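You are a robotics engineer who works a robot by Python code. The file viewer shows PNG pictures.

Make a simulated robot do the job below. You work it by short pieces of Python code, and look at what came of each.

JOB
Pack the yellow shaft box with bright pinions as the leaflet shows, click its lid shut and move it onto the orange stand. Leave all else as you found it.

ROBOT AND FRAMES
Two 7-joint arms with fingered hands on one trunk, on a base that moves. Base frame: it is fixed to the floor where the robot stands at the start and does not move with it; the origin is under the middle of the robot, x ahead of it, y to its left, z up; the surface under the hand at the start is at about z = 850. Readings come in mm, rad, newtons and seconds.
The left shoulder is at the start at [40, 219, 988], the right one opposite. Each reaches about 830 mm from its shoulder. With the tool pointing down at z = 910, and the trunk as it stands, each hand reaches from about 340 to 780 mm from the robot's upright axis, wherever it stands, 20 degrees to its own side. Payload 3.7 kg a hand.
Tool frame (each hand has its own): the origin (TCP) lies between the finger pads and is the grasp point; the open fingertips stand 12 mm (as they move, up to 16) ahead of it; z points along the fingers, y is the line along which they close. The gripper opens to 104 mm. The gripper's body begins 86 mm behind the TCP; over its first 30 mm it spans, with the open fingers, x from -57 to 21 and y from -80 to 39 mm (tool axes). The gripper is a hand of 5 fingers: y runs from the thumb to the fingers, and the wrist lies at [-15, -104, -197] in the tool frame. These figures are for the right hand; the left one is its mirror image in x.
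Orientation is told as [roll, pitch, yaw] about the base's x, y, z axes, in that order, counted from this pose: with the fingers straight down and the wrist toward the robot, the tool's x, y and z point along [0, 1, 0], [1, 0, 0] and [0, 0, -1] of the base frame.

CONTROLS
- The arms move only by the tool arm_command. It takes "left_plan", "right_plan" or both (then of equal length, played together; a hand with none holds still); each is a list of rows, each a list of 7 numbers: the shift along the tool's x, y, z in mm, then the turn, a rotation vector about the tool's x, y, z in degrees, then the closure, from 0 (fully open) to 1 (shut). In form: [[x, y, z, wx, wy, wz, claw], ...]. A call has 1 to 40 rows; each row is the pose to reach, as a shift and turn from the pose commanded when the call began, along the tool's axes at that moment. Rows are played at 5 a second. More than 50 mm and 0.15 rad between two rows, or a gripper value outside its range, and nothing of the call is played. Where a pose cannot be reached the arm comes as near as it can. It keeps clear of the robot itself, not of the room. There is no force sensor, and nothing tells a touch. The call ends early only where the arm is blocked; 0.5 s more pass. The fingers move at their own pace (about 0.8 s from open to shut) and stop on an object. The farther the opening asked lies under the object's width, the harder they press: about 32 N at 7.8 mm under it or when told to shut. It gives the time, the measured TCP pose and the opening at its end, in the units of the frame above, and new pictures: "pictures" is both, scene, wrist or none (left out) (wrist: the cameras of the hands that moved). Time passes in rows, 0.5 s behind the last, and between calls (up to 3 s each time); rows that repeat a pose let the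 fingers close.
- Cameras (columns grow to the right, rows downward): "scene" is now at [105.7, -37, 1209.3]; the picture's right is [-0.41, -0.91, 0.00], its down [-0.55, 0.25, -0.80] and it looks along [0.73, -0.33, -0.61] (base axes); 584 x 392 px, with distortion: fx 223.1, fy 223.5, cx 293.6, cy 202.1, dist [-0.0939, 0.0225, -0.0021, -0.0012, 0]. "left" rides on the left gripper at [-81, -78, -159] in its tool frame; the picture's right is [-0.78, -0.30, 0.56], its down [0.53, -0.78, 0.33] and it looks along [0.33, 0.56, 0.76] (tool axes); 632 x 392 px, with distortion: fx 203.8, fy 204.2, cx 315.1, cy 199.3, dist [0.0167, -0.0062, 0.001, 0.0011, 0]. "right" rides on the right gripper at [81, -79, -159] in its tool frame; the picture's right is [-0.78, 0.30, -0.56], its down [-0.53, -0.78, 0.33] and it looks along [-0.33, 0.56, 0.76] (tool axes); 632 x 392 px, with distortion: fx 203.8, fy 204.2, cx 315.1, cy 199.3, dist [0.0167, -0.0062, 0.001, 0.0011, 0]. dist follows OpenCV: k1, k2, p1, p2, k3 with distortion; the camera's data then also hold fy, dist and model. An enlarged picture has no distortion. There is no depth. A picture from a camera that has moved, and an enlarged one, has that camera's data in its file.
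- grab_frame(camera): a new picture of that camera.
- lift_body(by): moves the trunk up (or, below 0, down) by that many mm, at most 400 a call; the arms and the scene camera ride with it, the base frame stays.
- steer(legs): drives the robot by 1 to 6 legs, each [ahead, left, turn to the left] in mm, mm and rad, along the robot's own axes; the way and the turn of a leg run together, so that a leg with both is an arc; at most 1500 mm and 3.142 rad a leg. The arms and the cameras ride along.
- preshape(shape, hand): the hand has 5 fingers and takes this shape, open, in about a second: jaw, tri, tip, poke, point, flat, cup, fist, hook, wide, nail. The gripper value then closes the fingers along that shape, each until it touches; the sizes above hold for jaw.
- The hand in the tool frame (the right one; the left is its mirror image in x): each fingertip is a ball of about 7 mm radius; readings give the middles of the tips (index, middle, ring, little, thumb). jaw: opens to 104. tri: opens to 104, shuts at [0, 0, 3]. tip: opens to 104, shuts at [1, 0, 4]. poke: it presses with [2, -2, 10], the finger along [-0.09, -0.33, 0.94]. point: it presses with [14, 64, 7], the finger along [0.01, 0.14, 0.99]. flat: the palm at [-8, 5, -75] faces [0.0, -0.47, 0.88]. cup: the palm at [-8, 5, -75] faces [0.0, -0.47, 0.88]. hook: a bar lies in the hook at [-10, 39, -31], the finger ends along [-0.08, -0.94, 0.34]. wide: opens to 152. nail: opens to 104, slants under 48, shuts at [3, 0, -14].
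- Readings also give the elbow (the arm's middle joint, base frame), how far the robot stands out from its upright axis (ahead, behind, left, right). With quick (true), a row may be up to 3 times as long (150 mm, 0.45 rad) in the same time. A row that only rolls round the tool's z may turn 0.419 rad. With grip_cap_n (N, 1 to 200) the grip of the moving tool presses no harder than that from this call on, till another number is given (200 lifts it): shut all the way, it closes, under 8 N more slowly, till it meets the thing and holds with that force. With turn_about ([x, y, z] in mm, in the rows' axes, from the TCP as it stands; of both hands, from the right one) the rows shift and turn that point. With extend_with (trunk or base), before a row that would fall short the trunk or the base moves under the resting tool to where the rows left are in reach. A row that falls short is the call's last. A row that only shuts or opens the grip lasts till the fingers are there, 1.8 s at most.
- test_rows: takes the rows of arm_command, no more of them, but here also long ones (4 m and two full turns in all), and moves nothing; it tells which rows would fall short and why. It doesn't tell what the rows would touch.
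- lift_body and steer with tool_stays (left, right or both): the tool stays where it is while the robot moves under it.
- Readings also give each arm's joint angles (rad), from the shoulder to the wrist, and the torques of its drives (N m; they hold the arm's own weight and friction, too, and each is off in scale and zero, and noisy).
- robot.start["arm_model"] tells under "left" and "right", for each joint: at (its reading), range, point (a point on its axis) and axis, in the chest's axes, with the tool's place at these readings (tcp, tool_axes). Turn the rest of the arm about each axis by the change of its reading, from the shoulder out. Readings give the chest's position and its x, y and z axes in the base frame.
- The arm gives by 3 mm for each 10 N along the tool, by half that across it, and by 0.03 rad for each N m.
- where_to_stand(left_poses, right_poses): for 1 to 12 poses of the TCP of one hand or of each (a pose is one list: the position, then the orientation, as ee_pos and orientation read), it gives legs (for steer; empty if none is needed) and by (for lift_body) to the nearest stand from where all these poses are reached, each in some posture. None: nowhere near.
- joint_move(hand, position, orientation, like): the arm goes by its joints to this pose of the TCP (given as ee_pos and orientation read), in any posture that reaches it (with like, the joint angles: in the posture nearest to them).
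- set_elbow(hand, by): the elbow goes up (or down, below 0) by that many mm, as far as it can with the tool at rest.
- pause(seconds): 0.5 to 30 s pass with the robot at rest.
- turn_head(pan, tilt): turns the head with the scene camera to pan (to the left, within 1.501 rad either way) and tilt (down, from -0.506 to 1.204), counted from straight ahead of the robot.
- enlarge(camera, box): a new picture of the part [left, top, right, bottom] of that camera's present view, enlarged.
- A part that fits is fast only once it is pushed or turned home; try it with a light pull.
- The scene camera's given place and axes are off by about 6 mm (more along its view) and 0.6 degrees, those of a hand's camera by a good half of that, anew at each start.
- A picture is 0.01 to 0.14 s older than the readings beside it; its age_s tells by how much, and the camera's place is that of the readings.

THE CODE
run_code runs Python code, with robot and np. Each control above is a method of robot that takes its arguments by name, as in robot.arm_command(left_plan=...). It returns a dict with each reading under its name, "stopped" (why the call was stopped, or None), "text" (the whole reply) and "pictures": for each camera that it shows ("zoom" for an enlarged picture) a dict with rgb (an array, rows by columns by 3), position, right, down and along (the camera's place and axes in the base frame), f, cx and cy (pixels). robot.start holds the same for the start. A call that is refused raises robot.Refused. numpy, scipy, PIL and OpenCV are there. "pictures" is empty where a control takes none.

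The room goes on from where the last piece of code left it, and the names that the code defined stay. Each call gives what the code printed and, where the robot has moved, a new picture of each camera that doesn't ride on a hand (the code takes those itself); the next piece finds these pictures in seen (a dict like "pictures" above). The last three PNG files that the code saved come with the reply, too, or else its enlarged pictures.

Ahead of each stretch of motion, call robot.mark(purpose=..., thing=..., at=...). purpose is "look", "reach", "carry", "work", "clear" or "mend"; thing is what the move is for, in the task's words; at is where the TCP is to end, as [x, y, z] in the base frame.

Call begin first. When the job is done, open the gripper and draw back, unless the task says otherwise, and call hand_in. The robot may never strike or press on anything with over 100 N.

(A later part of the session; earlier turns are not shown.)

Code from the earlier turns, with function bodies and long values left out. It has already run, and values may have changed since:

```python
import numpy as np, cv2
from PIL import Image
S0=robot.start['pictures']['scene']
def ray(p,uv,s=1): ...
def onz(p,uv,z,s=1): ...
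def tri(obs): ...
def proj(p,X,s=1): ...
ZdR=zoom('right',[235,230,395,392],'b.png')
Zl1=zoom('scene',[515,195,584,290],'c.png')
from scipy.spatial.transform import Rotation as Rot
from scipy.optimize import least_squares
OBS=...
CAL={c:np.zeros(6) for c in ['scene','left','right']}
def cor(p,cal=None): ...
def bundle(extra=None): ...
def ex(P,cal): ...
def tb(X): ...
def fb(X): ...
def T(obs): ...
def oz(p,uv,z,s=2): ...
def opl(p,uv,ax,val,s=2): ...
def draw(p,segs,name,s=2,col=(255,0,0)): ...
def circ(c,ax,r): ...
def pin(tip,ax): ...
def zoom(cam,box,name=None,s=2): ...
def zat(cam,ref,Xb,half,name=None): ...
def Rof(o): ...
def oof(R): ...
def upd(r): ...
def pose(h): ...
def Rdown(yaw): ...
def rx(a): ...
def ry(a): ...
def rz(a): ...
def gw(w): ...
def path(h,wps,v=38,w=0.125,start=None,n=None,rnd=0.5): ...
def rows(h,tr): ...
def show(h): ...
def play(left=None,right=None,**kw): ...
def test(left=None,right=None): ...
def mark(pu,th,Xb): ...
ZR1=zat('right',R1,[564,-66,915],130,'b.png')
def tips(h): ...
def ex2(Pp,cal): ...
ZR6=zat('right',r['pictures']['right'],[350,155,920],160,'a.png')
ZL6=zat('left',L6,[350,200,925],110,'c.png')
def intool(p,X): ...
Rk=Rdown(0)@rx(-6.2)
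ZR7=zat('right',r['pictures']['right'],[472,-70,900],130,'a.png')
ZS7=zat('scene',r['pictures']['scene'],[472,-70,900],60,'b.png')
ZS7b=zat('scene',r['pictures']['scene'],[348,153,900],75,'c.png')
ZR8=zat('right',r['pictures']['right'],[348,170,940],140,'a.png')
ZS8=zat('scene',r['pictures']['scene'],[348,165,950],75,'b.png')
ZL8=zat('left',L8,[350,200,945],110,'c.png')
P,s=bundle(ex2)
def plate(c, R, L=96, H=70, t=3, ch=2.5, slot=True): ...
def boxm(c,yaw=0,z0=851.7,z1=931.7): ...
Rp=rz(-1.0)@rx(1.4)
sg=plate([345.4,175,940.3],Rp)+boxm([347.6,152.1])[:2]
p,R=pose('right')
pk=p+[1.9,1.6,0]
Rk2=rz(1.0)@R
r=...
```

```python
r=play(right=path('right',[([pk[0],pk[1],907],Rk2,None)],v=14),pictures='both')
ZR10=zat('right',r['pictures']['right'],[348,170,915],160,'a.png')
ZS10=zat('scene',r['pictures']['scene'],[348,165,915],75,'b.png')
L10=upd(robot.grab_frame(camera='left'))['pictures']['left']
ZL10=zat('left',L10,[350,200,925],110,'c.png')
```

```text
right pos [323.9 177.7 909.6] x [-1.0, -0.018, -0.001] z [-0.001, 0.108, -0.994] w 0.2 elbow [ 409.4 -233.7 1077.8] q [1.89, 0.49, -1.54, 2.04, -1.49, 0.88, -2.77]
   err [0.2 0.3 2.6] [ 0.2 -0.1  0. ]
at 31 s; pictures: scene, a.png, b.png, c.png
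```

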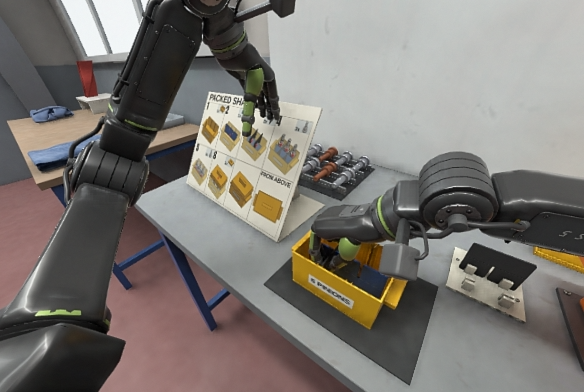

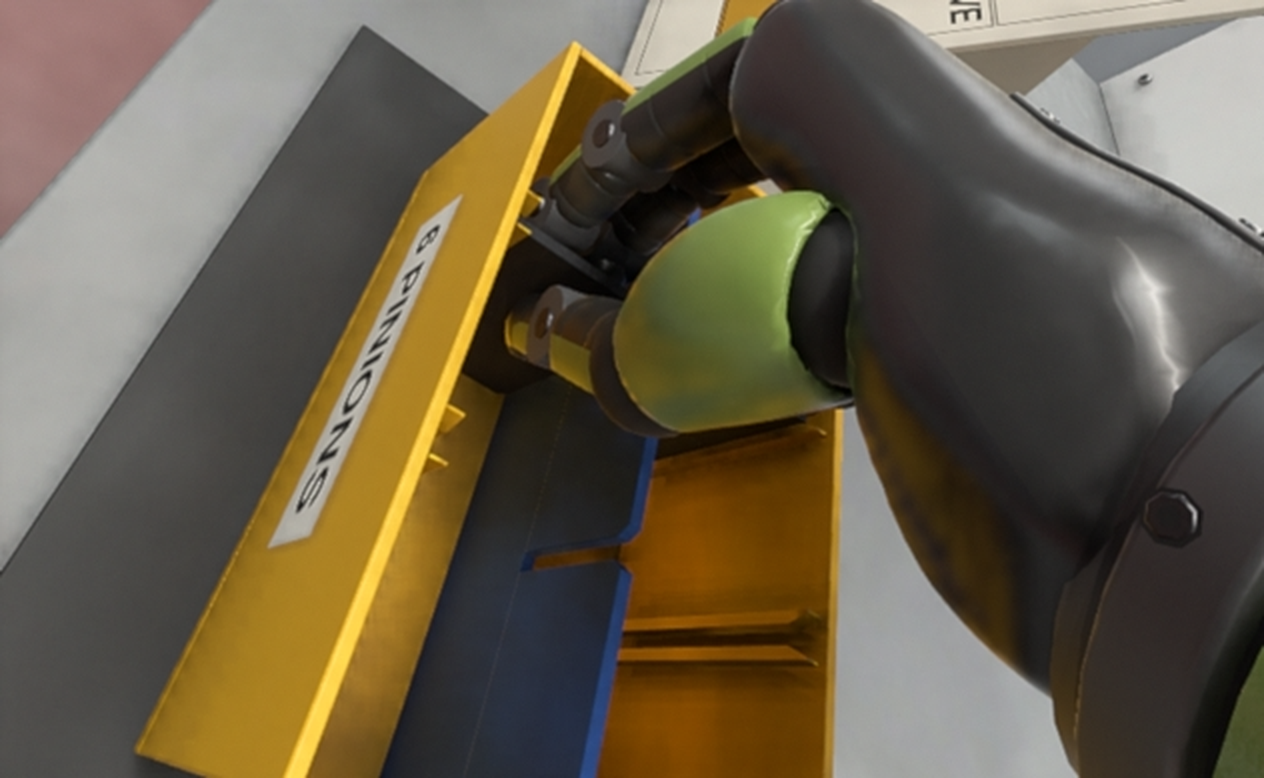

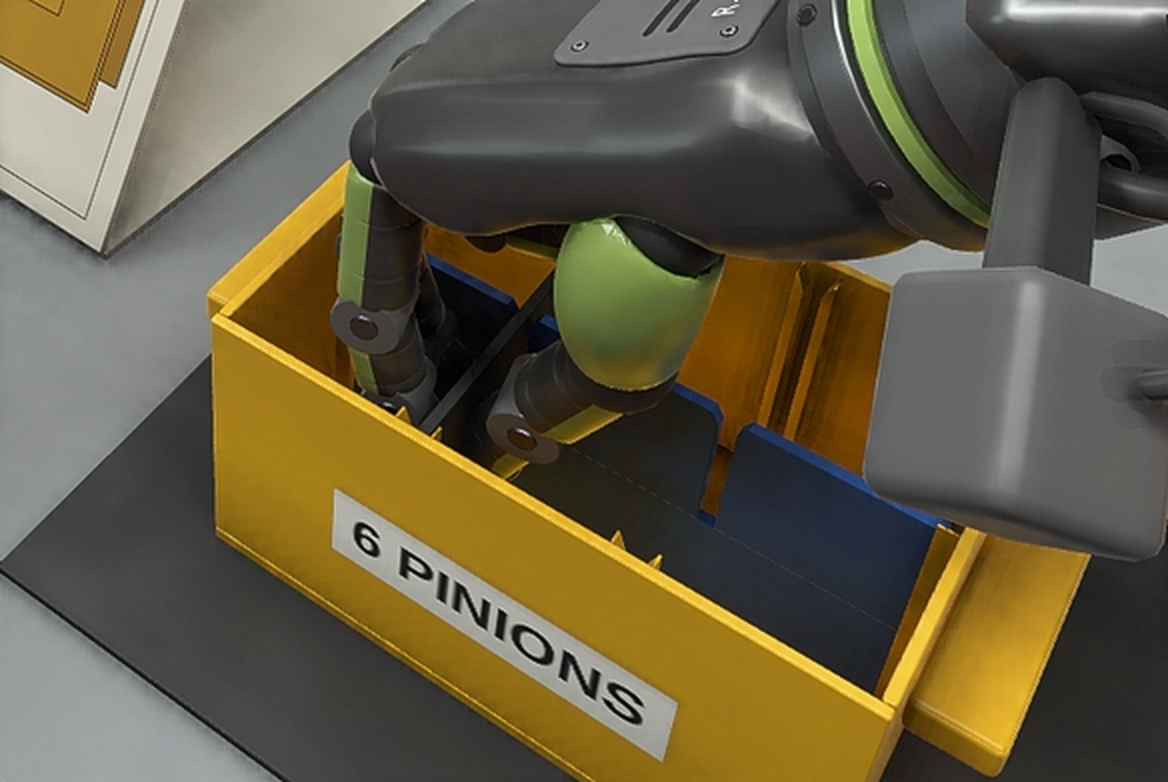

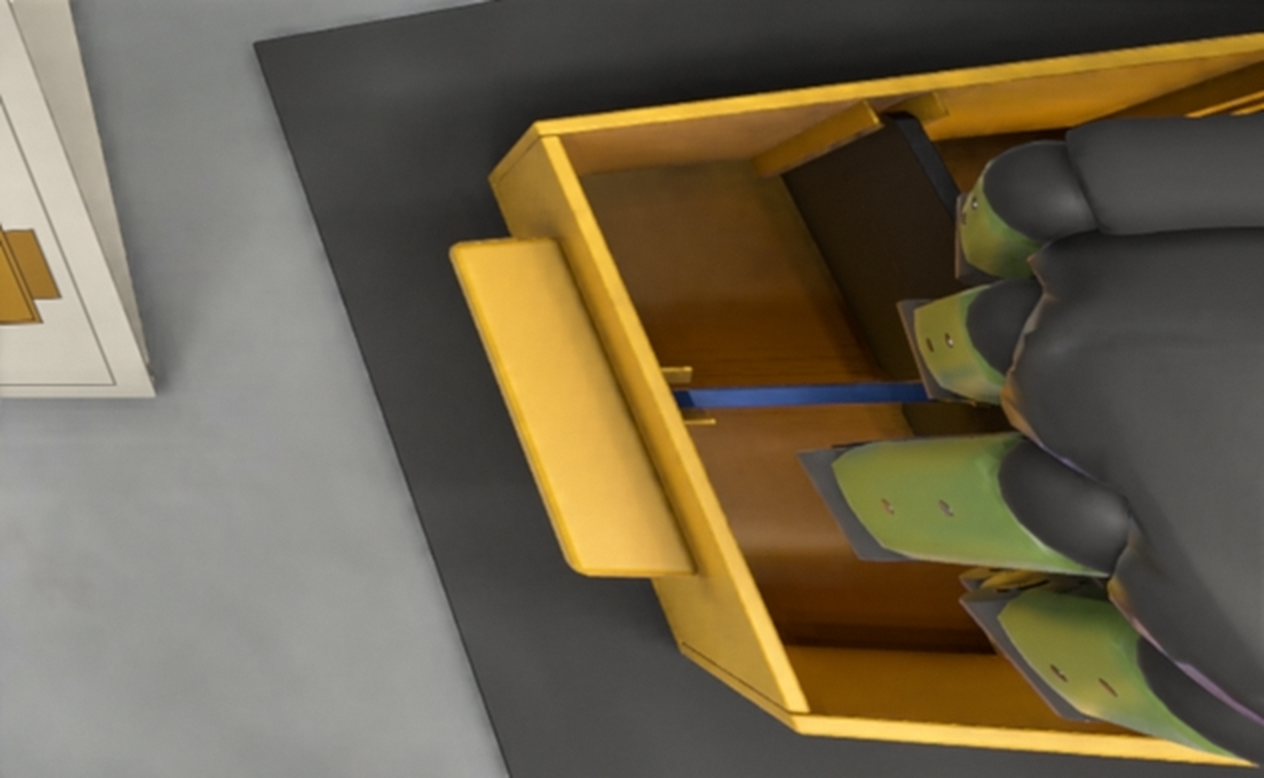

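```python
mark('clear','black cross divider',[324,178,960])
p,R=pose('right')
tr=[(p,R,gw(16))]
tr+=path('right',[(p+[0,0,50],None,gw(20))],start=tr[-1],v=24)[:-1]
r=play(right=tr)
mark('reach','second black cross divider',[516,-48,911])
tr=path('right',[([340,160,985],None,None),([516,-48,975],Rk,gw(26)),([516,-48,940],None,None)])
tr=tr[:-1]+path('right',[([516,-48,911.5],None,gw(20))],start=tr[-2],v=16)
tr+=[(tr[-1][0],tr[-1][1],1.0)]
r=play(right=tr,pictures='both'); print(r['right_fingertips'])
ZR11=zat('right',r['pictures']['right'],[516,-70,900],130,'a.png')
ZS11b=zat('scene',r['pictures']['scene'],[348,153,900],75,'c.png')
for uv in []: pass
```

```text
right pos [323.4 175.8 949.6] x [-1.0, -0.017, -0.0] z [-0.002, 0.106, -0.994] w 19.2 elbow [ 404.4 -235.5 1094.8] q [1.94, 0.49, -1.47, 1.98, -1.38, 0.96, -2.81]
   err [-0.5 -1.9 -2.7] [-0.1  0.1 -0.1]
right pos [516.5 -46.9 911.3] x [0.002, 1.0, 0.006] z [0.108, 0.006, -0.994] w 5.9 elbow [ 358.4 -358.  1100.2] q [2.14, 0.88, -1.84, 2.13, -1.93, 1.51, -1.57]
   err [ 0.5  1.1 -0.2] [ 0.3  0.  -0.1]
[[9.7, 8.5, 2.8], [-9.3, 7.4, 1.9], [-25.7, -7.3, -62.7], [-35.7, -7.7, -66.7], [1.3, -4.0, -0.1]]
at 39 s; pictures: scene, a.png, c.png
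```

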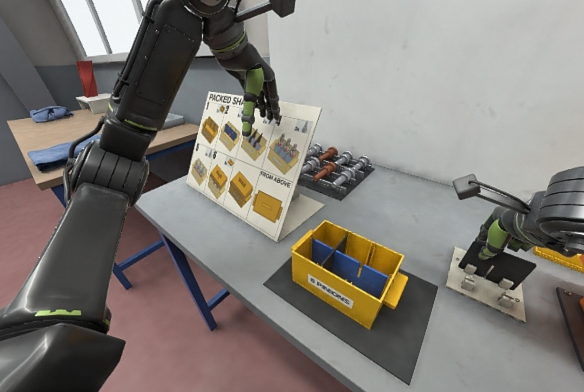

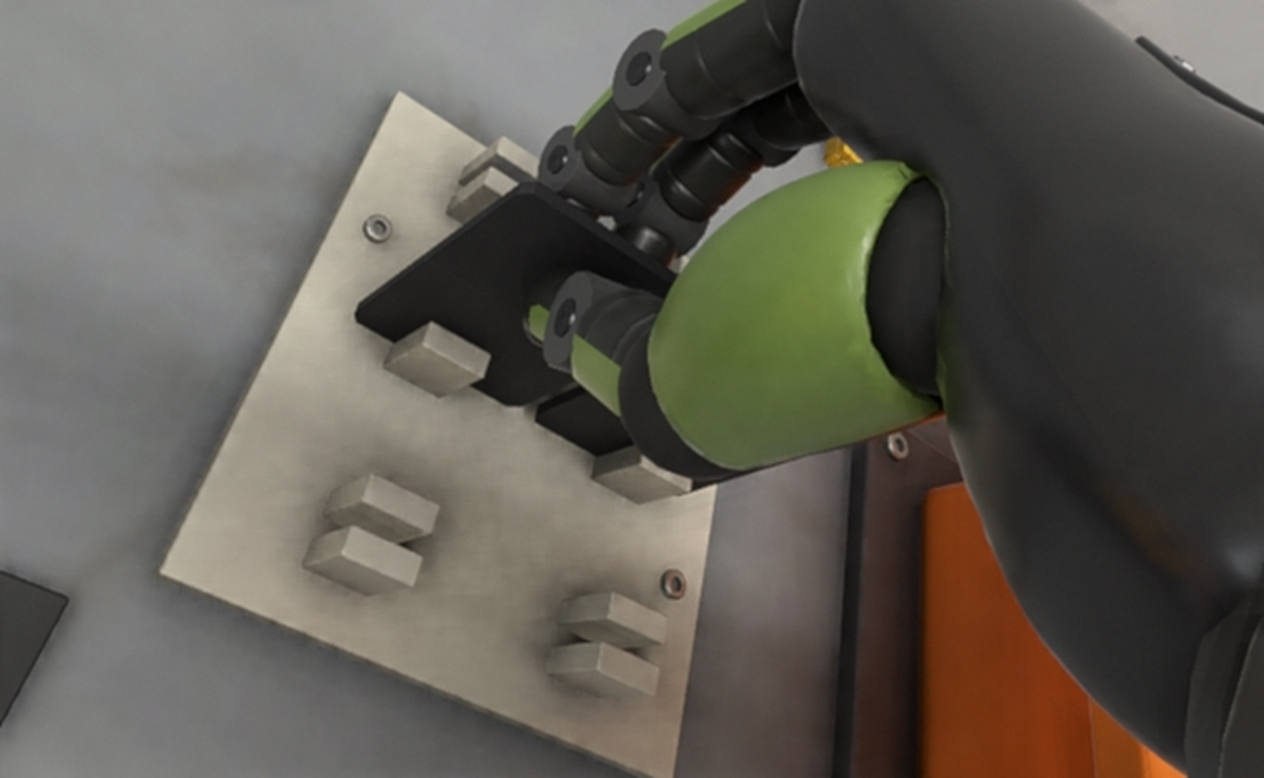

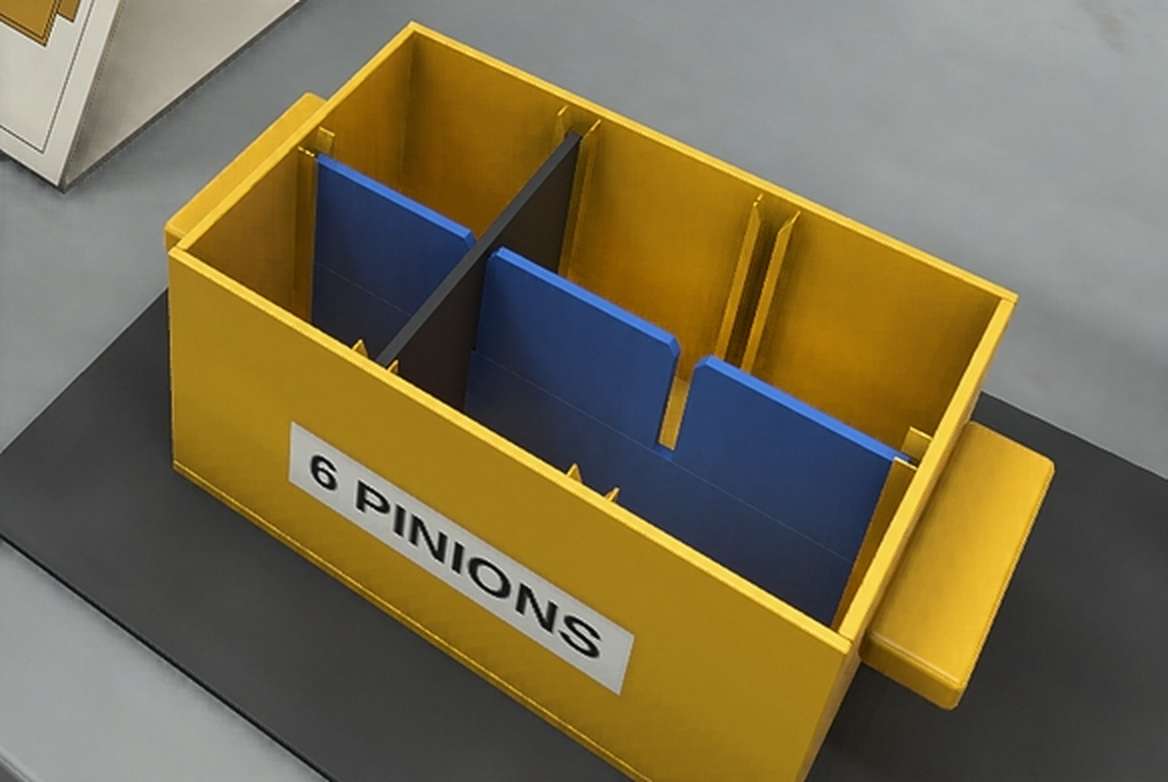

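```python
for uv in [(412,22),(1019,296),(169,252),(851,653)]: print(oz(ZS11b,uv,931.7))
mark('carry','second black cross divider',[324,127,910])
p,R=pose('right')
tr=path('right',[(p+[0,0,28],None,None)],v=12)[:-1]
tr+=path('right',[([516,-47,1012],R,None),([326,122,1015],Rk2,None),([323.7,127,995],None,None)],start=tr[-1],rnd=0.7)
r=play(right=tr,pictures='both'); print(r['right_fingertips'])
ZR12=zat('right',r['pictures']['right'],[348,130,940],140,'a.png')
ZS12=zat('scene',r['pictures']['scene'],[348,150,950],75,'b.png')
```

```text
[399.  229.4 931.7]
[399.4  74.4 931.7]
[295.6 229.8 931.7]
[296.1  73.9 931.7]
right pos [322.6 128.  994. ] x [-1.0, -0.018, -0.002] z [0.0, 0.103, -0.995] w 5.9 elbow [ 392.1 -275.  1109.9] q [2.02, 0.62, -1.39, 2.02, -1.22, 1.06, -2.89]
   err [-1.1  1.  -1. ] [-0.1 -0.1  0. ]
[[4.2, 10.1, 3.5], [-9.4, 6.6, 2.3], [-25.0, -3.9, -65.2], [-36.5, -5.6, -70.6], [0.7, -3.8, -0.2]]
at 44 s; pictures: scene, a.png, b.png
```

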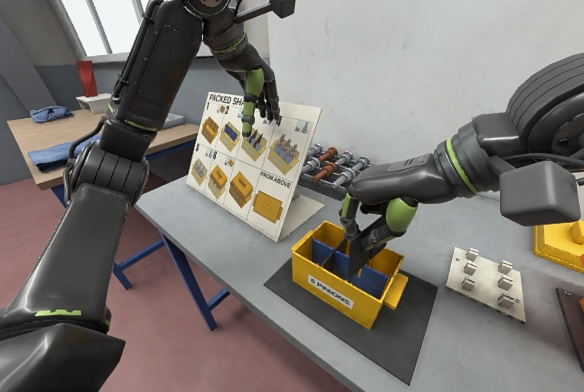

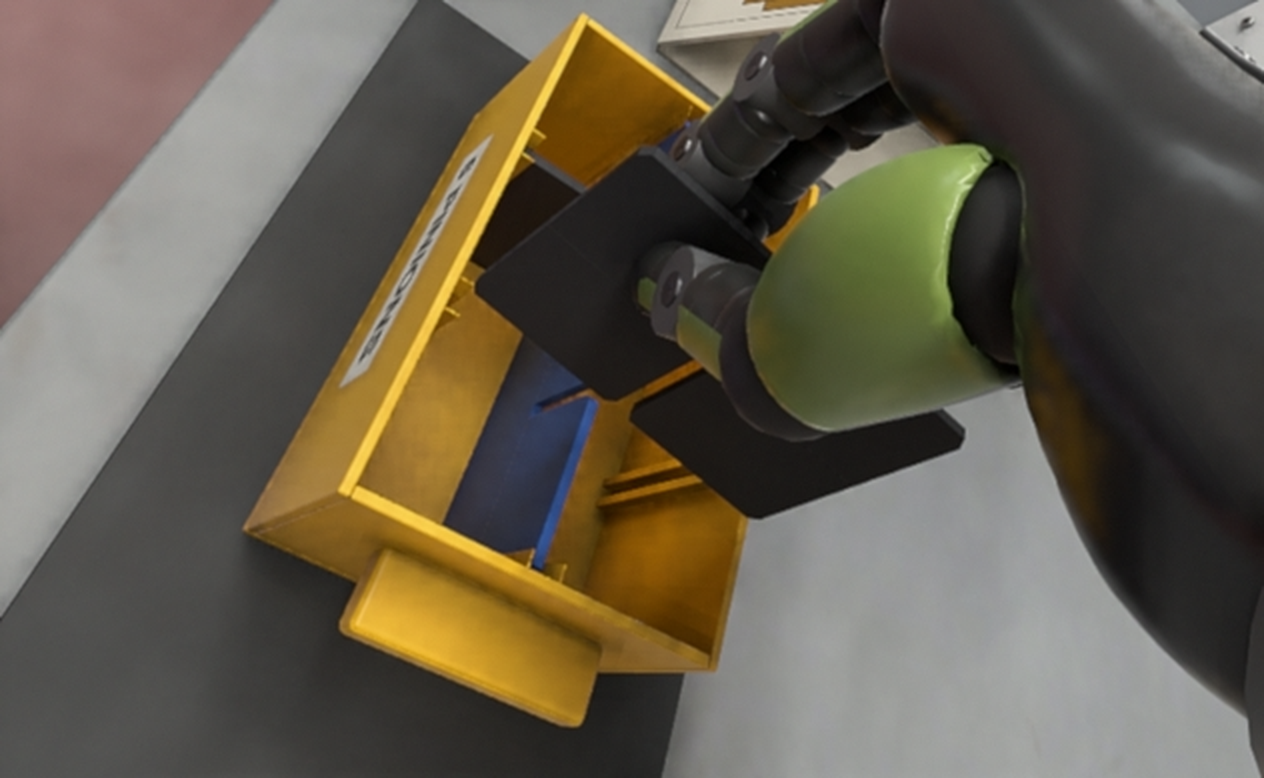

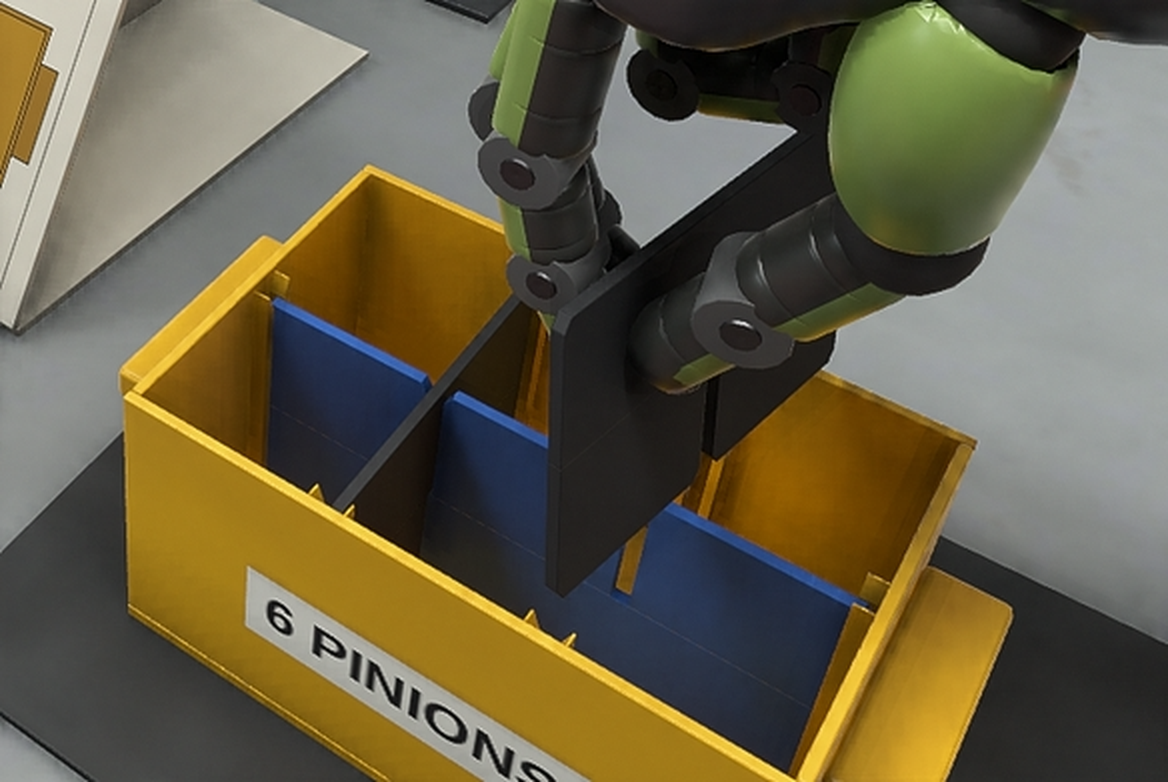

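```python
def fitpose(obs,c0,R0=np.eye(3)):
    qs=[cor(p) for _,p,_ in obs]
    def f(x):
        R=Rot.from_rotvec(np.radians(x[3:])).as_matrix()@R0
        return np.concatenate([proj(q,fb(x[:3]+R@np.array(m,float)),2)[0]-uv for (m,_,uv),q in zip(obs,qs)])
    s=least_squares(f,np.r_[c0,0,0,0.],loss='soft_l1',f_scale=2)
    print('fit',s.x,'res',np.round(np.hypot(*s.fun.reshape(-1,2).T),1))
    return s.x[:3],Rot.from_rotvec(np.radians(s.x[3:])).as_matrix()@R0
y=-1.5
obs=[((-45.5,y,0),ZS12,(563,597)),((-45.5,y,0),ZR12,(477,292)),((-48,y,67.5),ZS12,(564,333)),((-45.5,y,70),ZS12,(571,318)),((45.5,y,0),ZR12,(751,519)),((45.5,y,0),ZS12,(831,360)),((48,y,2.5),ZR12,(761,519)),((48,y,67.5),ZR12,(961,446)),((4.8,y,0),ZR12,(631,420)),((4.8,y,0),ZS12,(716,461)),((-4.8,y,0),ZR12,(607,399)),((-48,-y,67.5),ZS12,(551,327)),((-48,-y,2.5),ZS12,(545,585)),((-48,-y,67.5),ZR12,(640,148))]
c,Rp=fitpose(obs,[346,125,940])
sg=plate(c,Rp)+boxm([347.6,151.9])[:2]
for p_,n in[(ZR12,'a.png'),(ZS12,'b.png')]: draw(p_,sg,n,col=(0,255,0))
```

```text
fit [345.3 118.5 942.5  -7.2  -0.4 -10.2] res [ 0.9  2.4  2.2  2.4  3.3 15.6  3.4  8.2  2.9  6.5  4.1  1.9  2.8  5.5]
at 44 s; pictures: a.png, b.png
```

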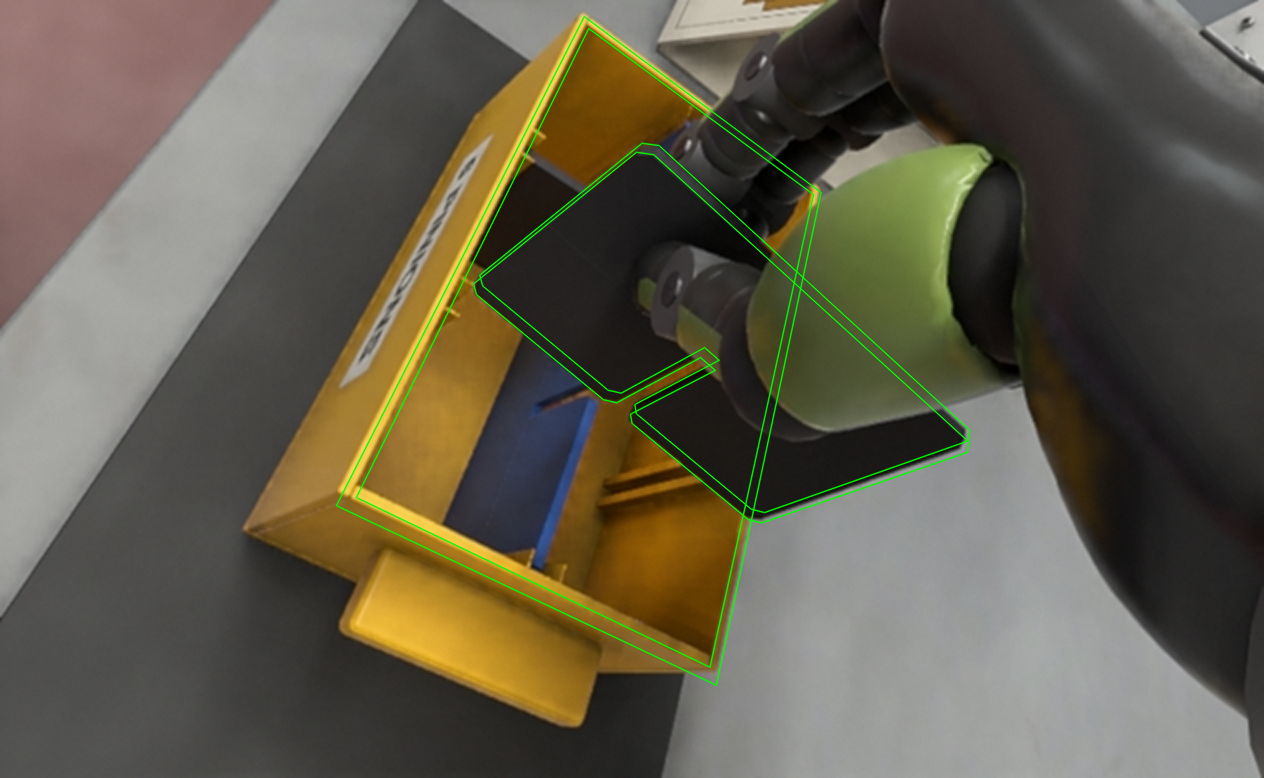

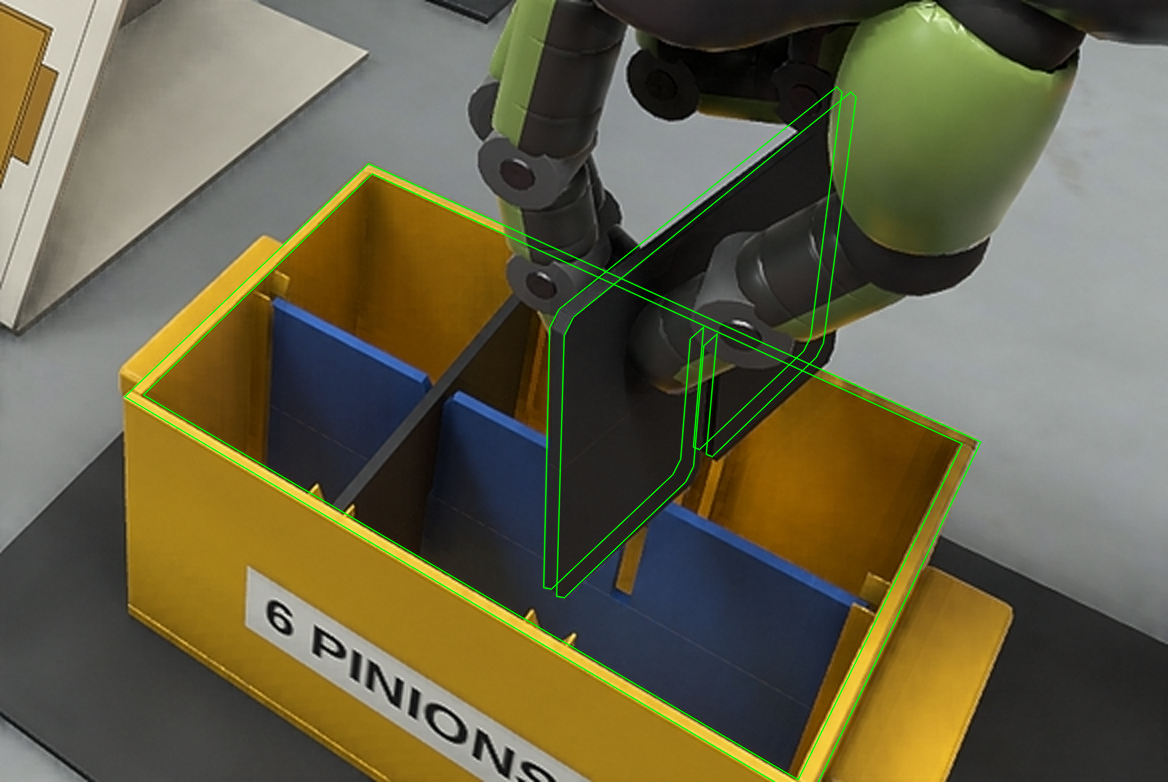

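```python
def retarget(h,c,Rp,c2,Rp2=np.eye(3)):
    p,R=pose(h); D=Rp2@Rp.T
    return np.array(c2)+D@(p-c),D@R
pn,Rn=retarget('right',c+[0,-0.5,0],rz(-0.8)@Rp,[347.6,126.8,937.5])
print(pn)
r=play(right=path('right',[(pn,Rn,None)],n=4),pictures='both'); print(r['right_fingertips'])
ZR13=zat('right',r['pictures']['right'],[348,130,940],140,'a.png')
ZS13=zat('scene',r['pictures']['scene'],[348,135,955],65,'b.png')
sg=plate([347.6,126.8,937.5],np.eye(3))+boxm([347.6,151.9])[:2]
for p_,n in[(ZR13,'a.png'),(ZS13,'c.png')]: draw(p_,sg,n,col=(0,255,0))
```

```text
[324.4 125.8 989.7]
right pos [322.4 125.8 995. ] x [-0.983, -0.181, -0.04] z [0.005, 0.189, -0.982] w 5.2 elbow [ 423.2 -244.5 1004.5] q [1.59, 0.53, -0.91, 2.02, -1.39, 1.33, -3.02]
   err [-1.9 -0.   5.3] [-2.  -2.1 -1.6]
STOPPED stopped in row 4 (right hand): the arm was blocked; the commanded pose is now the measured one
[[8.4, 8.4, 3.0], [-8.9, 7.1, 3.3], [-25.0, -3.9, -65.2], [-36.5, -5.6, -70.6], [0.6, -3.9, 0.3]]
at 45 s; pictures: scene, b.png, a.png, c.png
```

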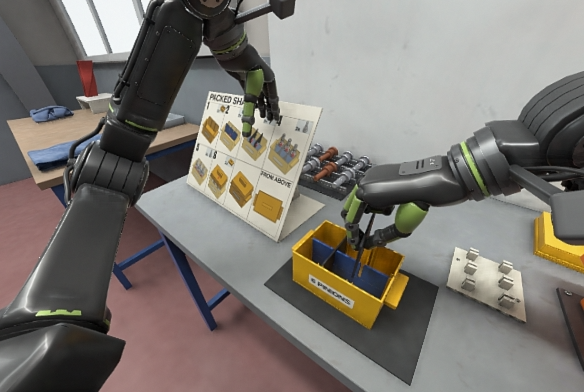

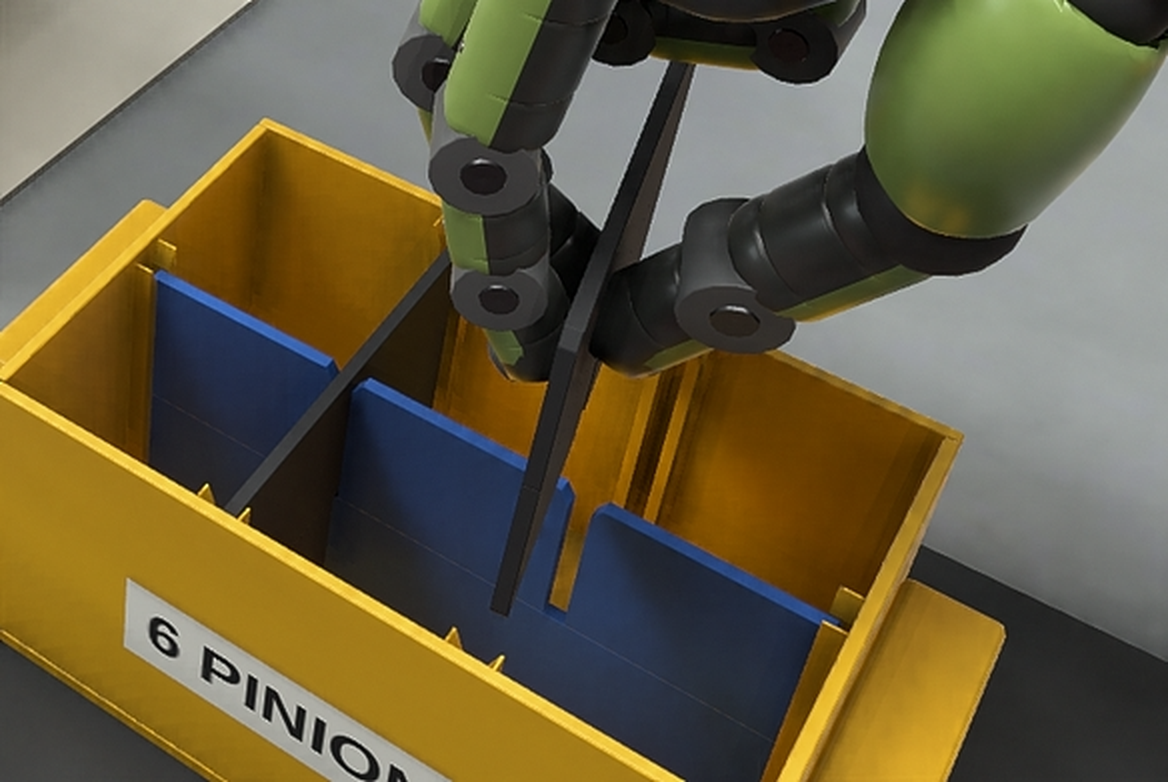

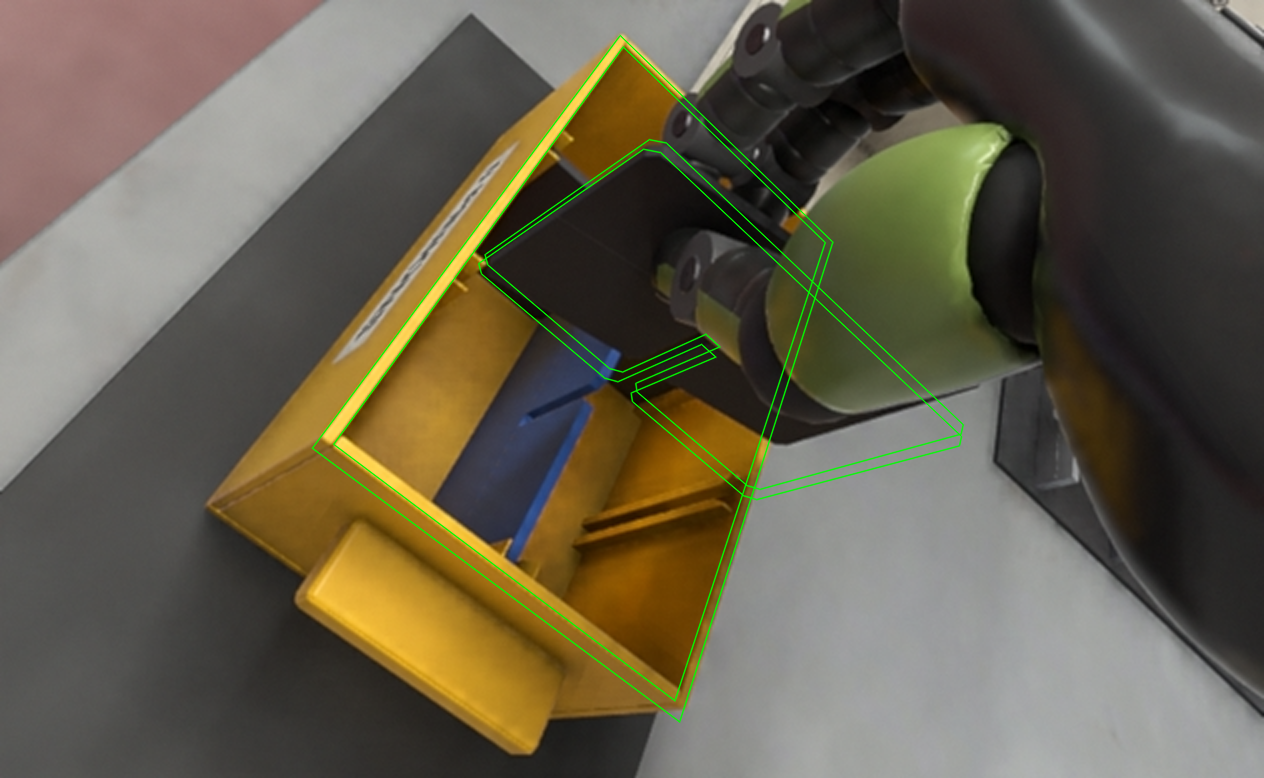

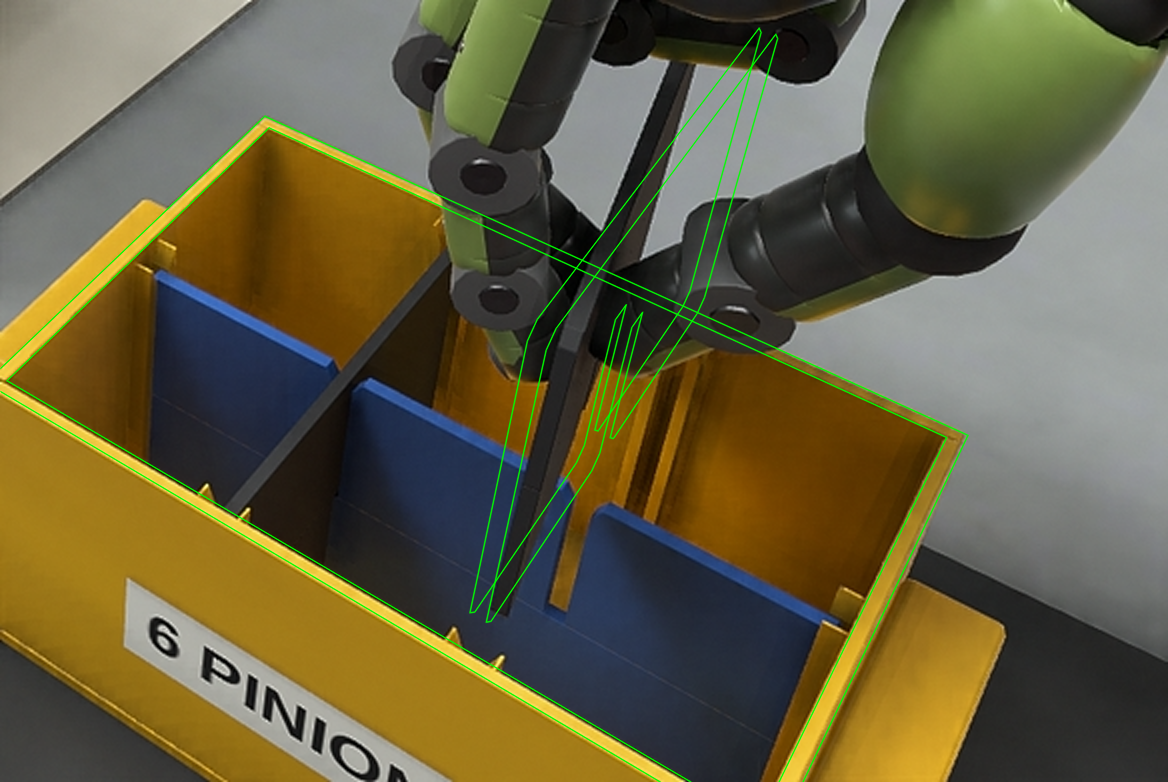

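```python
print(r['text'])
print('stand corner',T([(ZdR,(1064,432)),(Zl1,(1105,483))]),T([(ZR1,(1060,499)),(Zl1,(1105,483))]))
zz=T([(ZR1,(1060,499)),(Zl1,(1105,483))])[0][2]
for uv in [(346,168),(361,203),(395,165),(420,199)]: print(oz(S0,uv,zz,1))
Rr=r['pictures']['right']; Image.fromarray(Rr['rgb']).resize((1264,784),Image.LANCZOS).save('a.png')
```

```text
time_s: 45.1
left_ee_pos: [508.2, 241.9, 1094.7]
left_orientation: [-0.001, 0.002, -0.002]
left_grip_width: 103.7
left_shape: jaw
left_fingertips: [[-6.0, 58.0, 2.7], [10.6, 58.4, 3.5], [28.2, 60.2, -0.3], [43.3, 57.4, -19.0], [-0.4, -59.3, 2.0]]
left_joint angles: [1.808, 0.648, -0.82, 1.491, 1.175, -2.009, 0.63]
left_joint torques: [18.49, -0.15, 4.9, 0.93, -0.37, 0.4, 0.11]
left_elbow: [288.7, 397.9, 1063.0]
right_ee_pos: [345.7, 16.4, 995.0]
right_orientation: [-0.041, -0.186, 1.436]
right_grip_width: 5.2
right_shape: tri
right_fingertips: [[8.4, 8.4, 3.0], [-8.9, 7.1, 3.3], [-25.0, -3.9, -65.2], [-36.5, -5.6, -70.6], [0.6, -3.9, 0.3]]
right_joint angles: [1.588, 0.531, -0.913, 2.021, -1.386, 1.333, -3.019]
right_joint torques: [3.55, -1.28, 6.3, -1.9, -0.16, -0.87, -0.07]
right_elbow: [323.1, -366.7, 1004.5]
right joints allow a turn about the tool's z of: [6.283, 0.0]
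trunk travel left (down, up): [-224.0, 248.0]
robot x, y, heading: [2.6, 1.3, -0.002]
stands out: [584.0, 428.0, 480.0, 439.0]
chest position: [1.0, 0.8, 985.1]
chest axes: [[1.0, 0.0003, -0.0011], [-0.0003, 1.0, -0.0013], [0.0011, 0.0013, 1.0]]
head pan, tilt: [0.349, 0.599]
stopped in row 4 (right hand): the arm was blocked; the commanded pose is now the measured one
stand corner (array([ 584. , -179.2,  936.1]), [0.4, 0.4]) (array([ 582.3, -178.5,  937.6]), [0.0, 0.0])
[ 582.  -179.3  937.6]
[ 442.7 -168.9  937.6]
[ 583.5 -309.8  937.6]
[ 440.6 -295.7  937.6]
at 45 s; pictures: a.png
```

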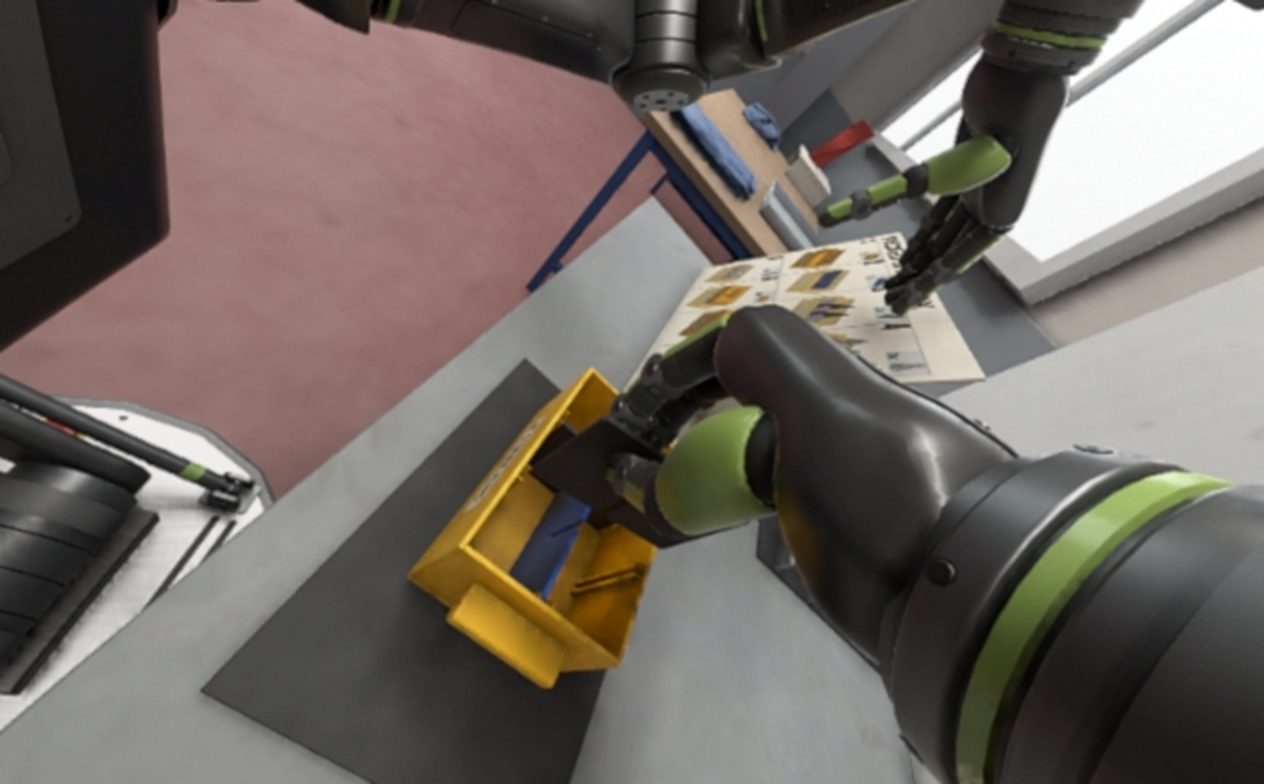

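```python
obs=[((-45.5,y,0),ZS13,(509,616)),((-45.5,-y,0),ZS13,(490,611)),((-48,y,67.5),ZS13,(575,352)),((-48,-y,67.5),ZS13,(556,349)),((-45.5,y,0),ZR13,(474,254)),((45.5,y,0),ZR13,(778,444)),((48,y,67.5),ZR13,(980,386)),((4.8,y,0),ZS13,(584,410))]
c,Rp=fitpose(obs,[346,130,942])
pn,Rn=retarget('right',c,Rp,[347.6,126.8,946])
print(pn,Rot.from_matrix(Rn@Rdown(90).T).as_rotvec(degrees=True))
mark('mend','second black cross divider',pn)
r=play(right=path('right',[(pn,Rn,None)],n=5))
print(r['right_joint torques'])
```

```text
fit [343.2 130.1 946.2   1.6  -1.4   8.6] res [ 4.4  1.8  2.1  3.4  9.7 10.7  2.9  7. ]
[327.8 127.  995.4] [ 9.2 -0.6  2. ]
right pos [328.3 126.2 995. ] x [-0.999, -0.03, -0.012] z [0.007, 0.158, -0.987] w 5.1 elbow [ 420.  -244.7 1016.5] q [1.64, 0.53, -0.95, 2.04, -1.45, 1.35, -2.84]
   err [ 0.5 -0.8 -0.4] [-0.1  0.  -0.2]
[14.95, 0.63, 5.91, -1.57, -0.46, -0.81, -0.02]
at 46 s; pictures: scene
```

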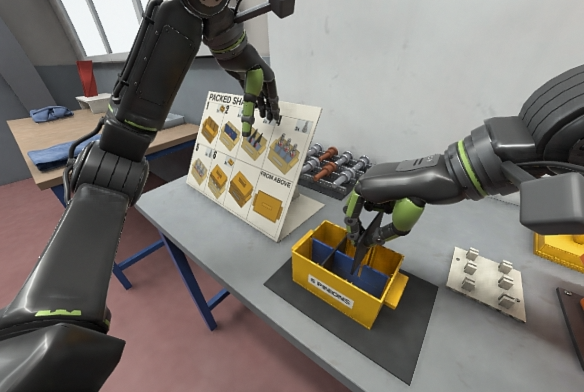

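```python
r=upd(robot.set_elbow(hand='right',by=130)); show('right'); print(r['stopped'],r['right_fingertips'])
def snap(cam): return upd(robot.grab_frame(camera=cam))['pictures'][cam]
ZR14=zat('right',snap('right'),[348,130,940],140,'a.png')
ZS14=zat('scene',snap('scene'),[348,135,955],65,'b.png')
sg=plate([347.6,126.8,946],np.eye(3))+boxm([347.6,151.9])[:2]
for p_,n in[(ZS14,'c.png')]: draw(p_,sg,n,col=(0,255,0))
```

```text
right pos [328.5 126.2 994.6] x [-0.999, -0.03, -0.01] z [0.005, 0.158, -0.987] w 6.7 elbow [ 367.1 -298.4 1137.8] q [2.18, 0.67, -1.61, 2.04, -1.1, 0.87, -3.0]
None [[6.7, 9.2, 3.1], [-10.9, 5.1, 0.7], [-25.0, -3.9, -65.2], [-36.5, -5.6, -70.6], [1.9, -4.3, -0.7]]
at 48 s; pictures: scene, a.png, b.png, c.png
```

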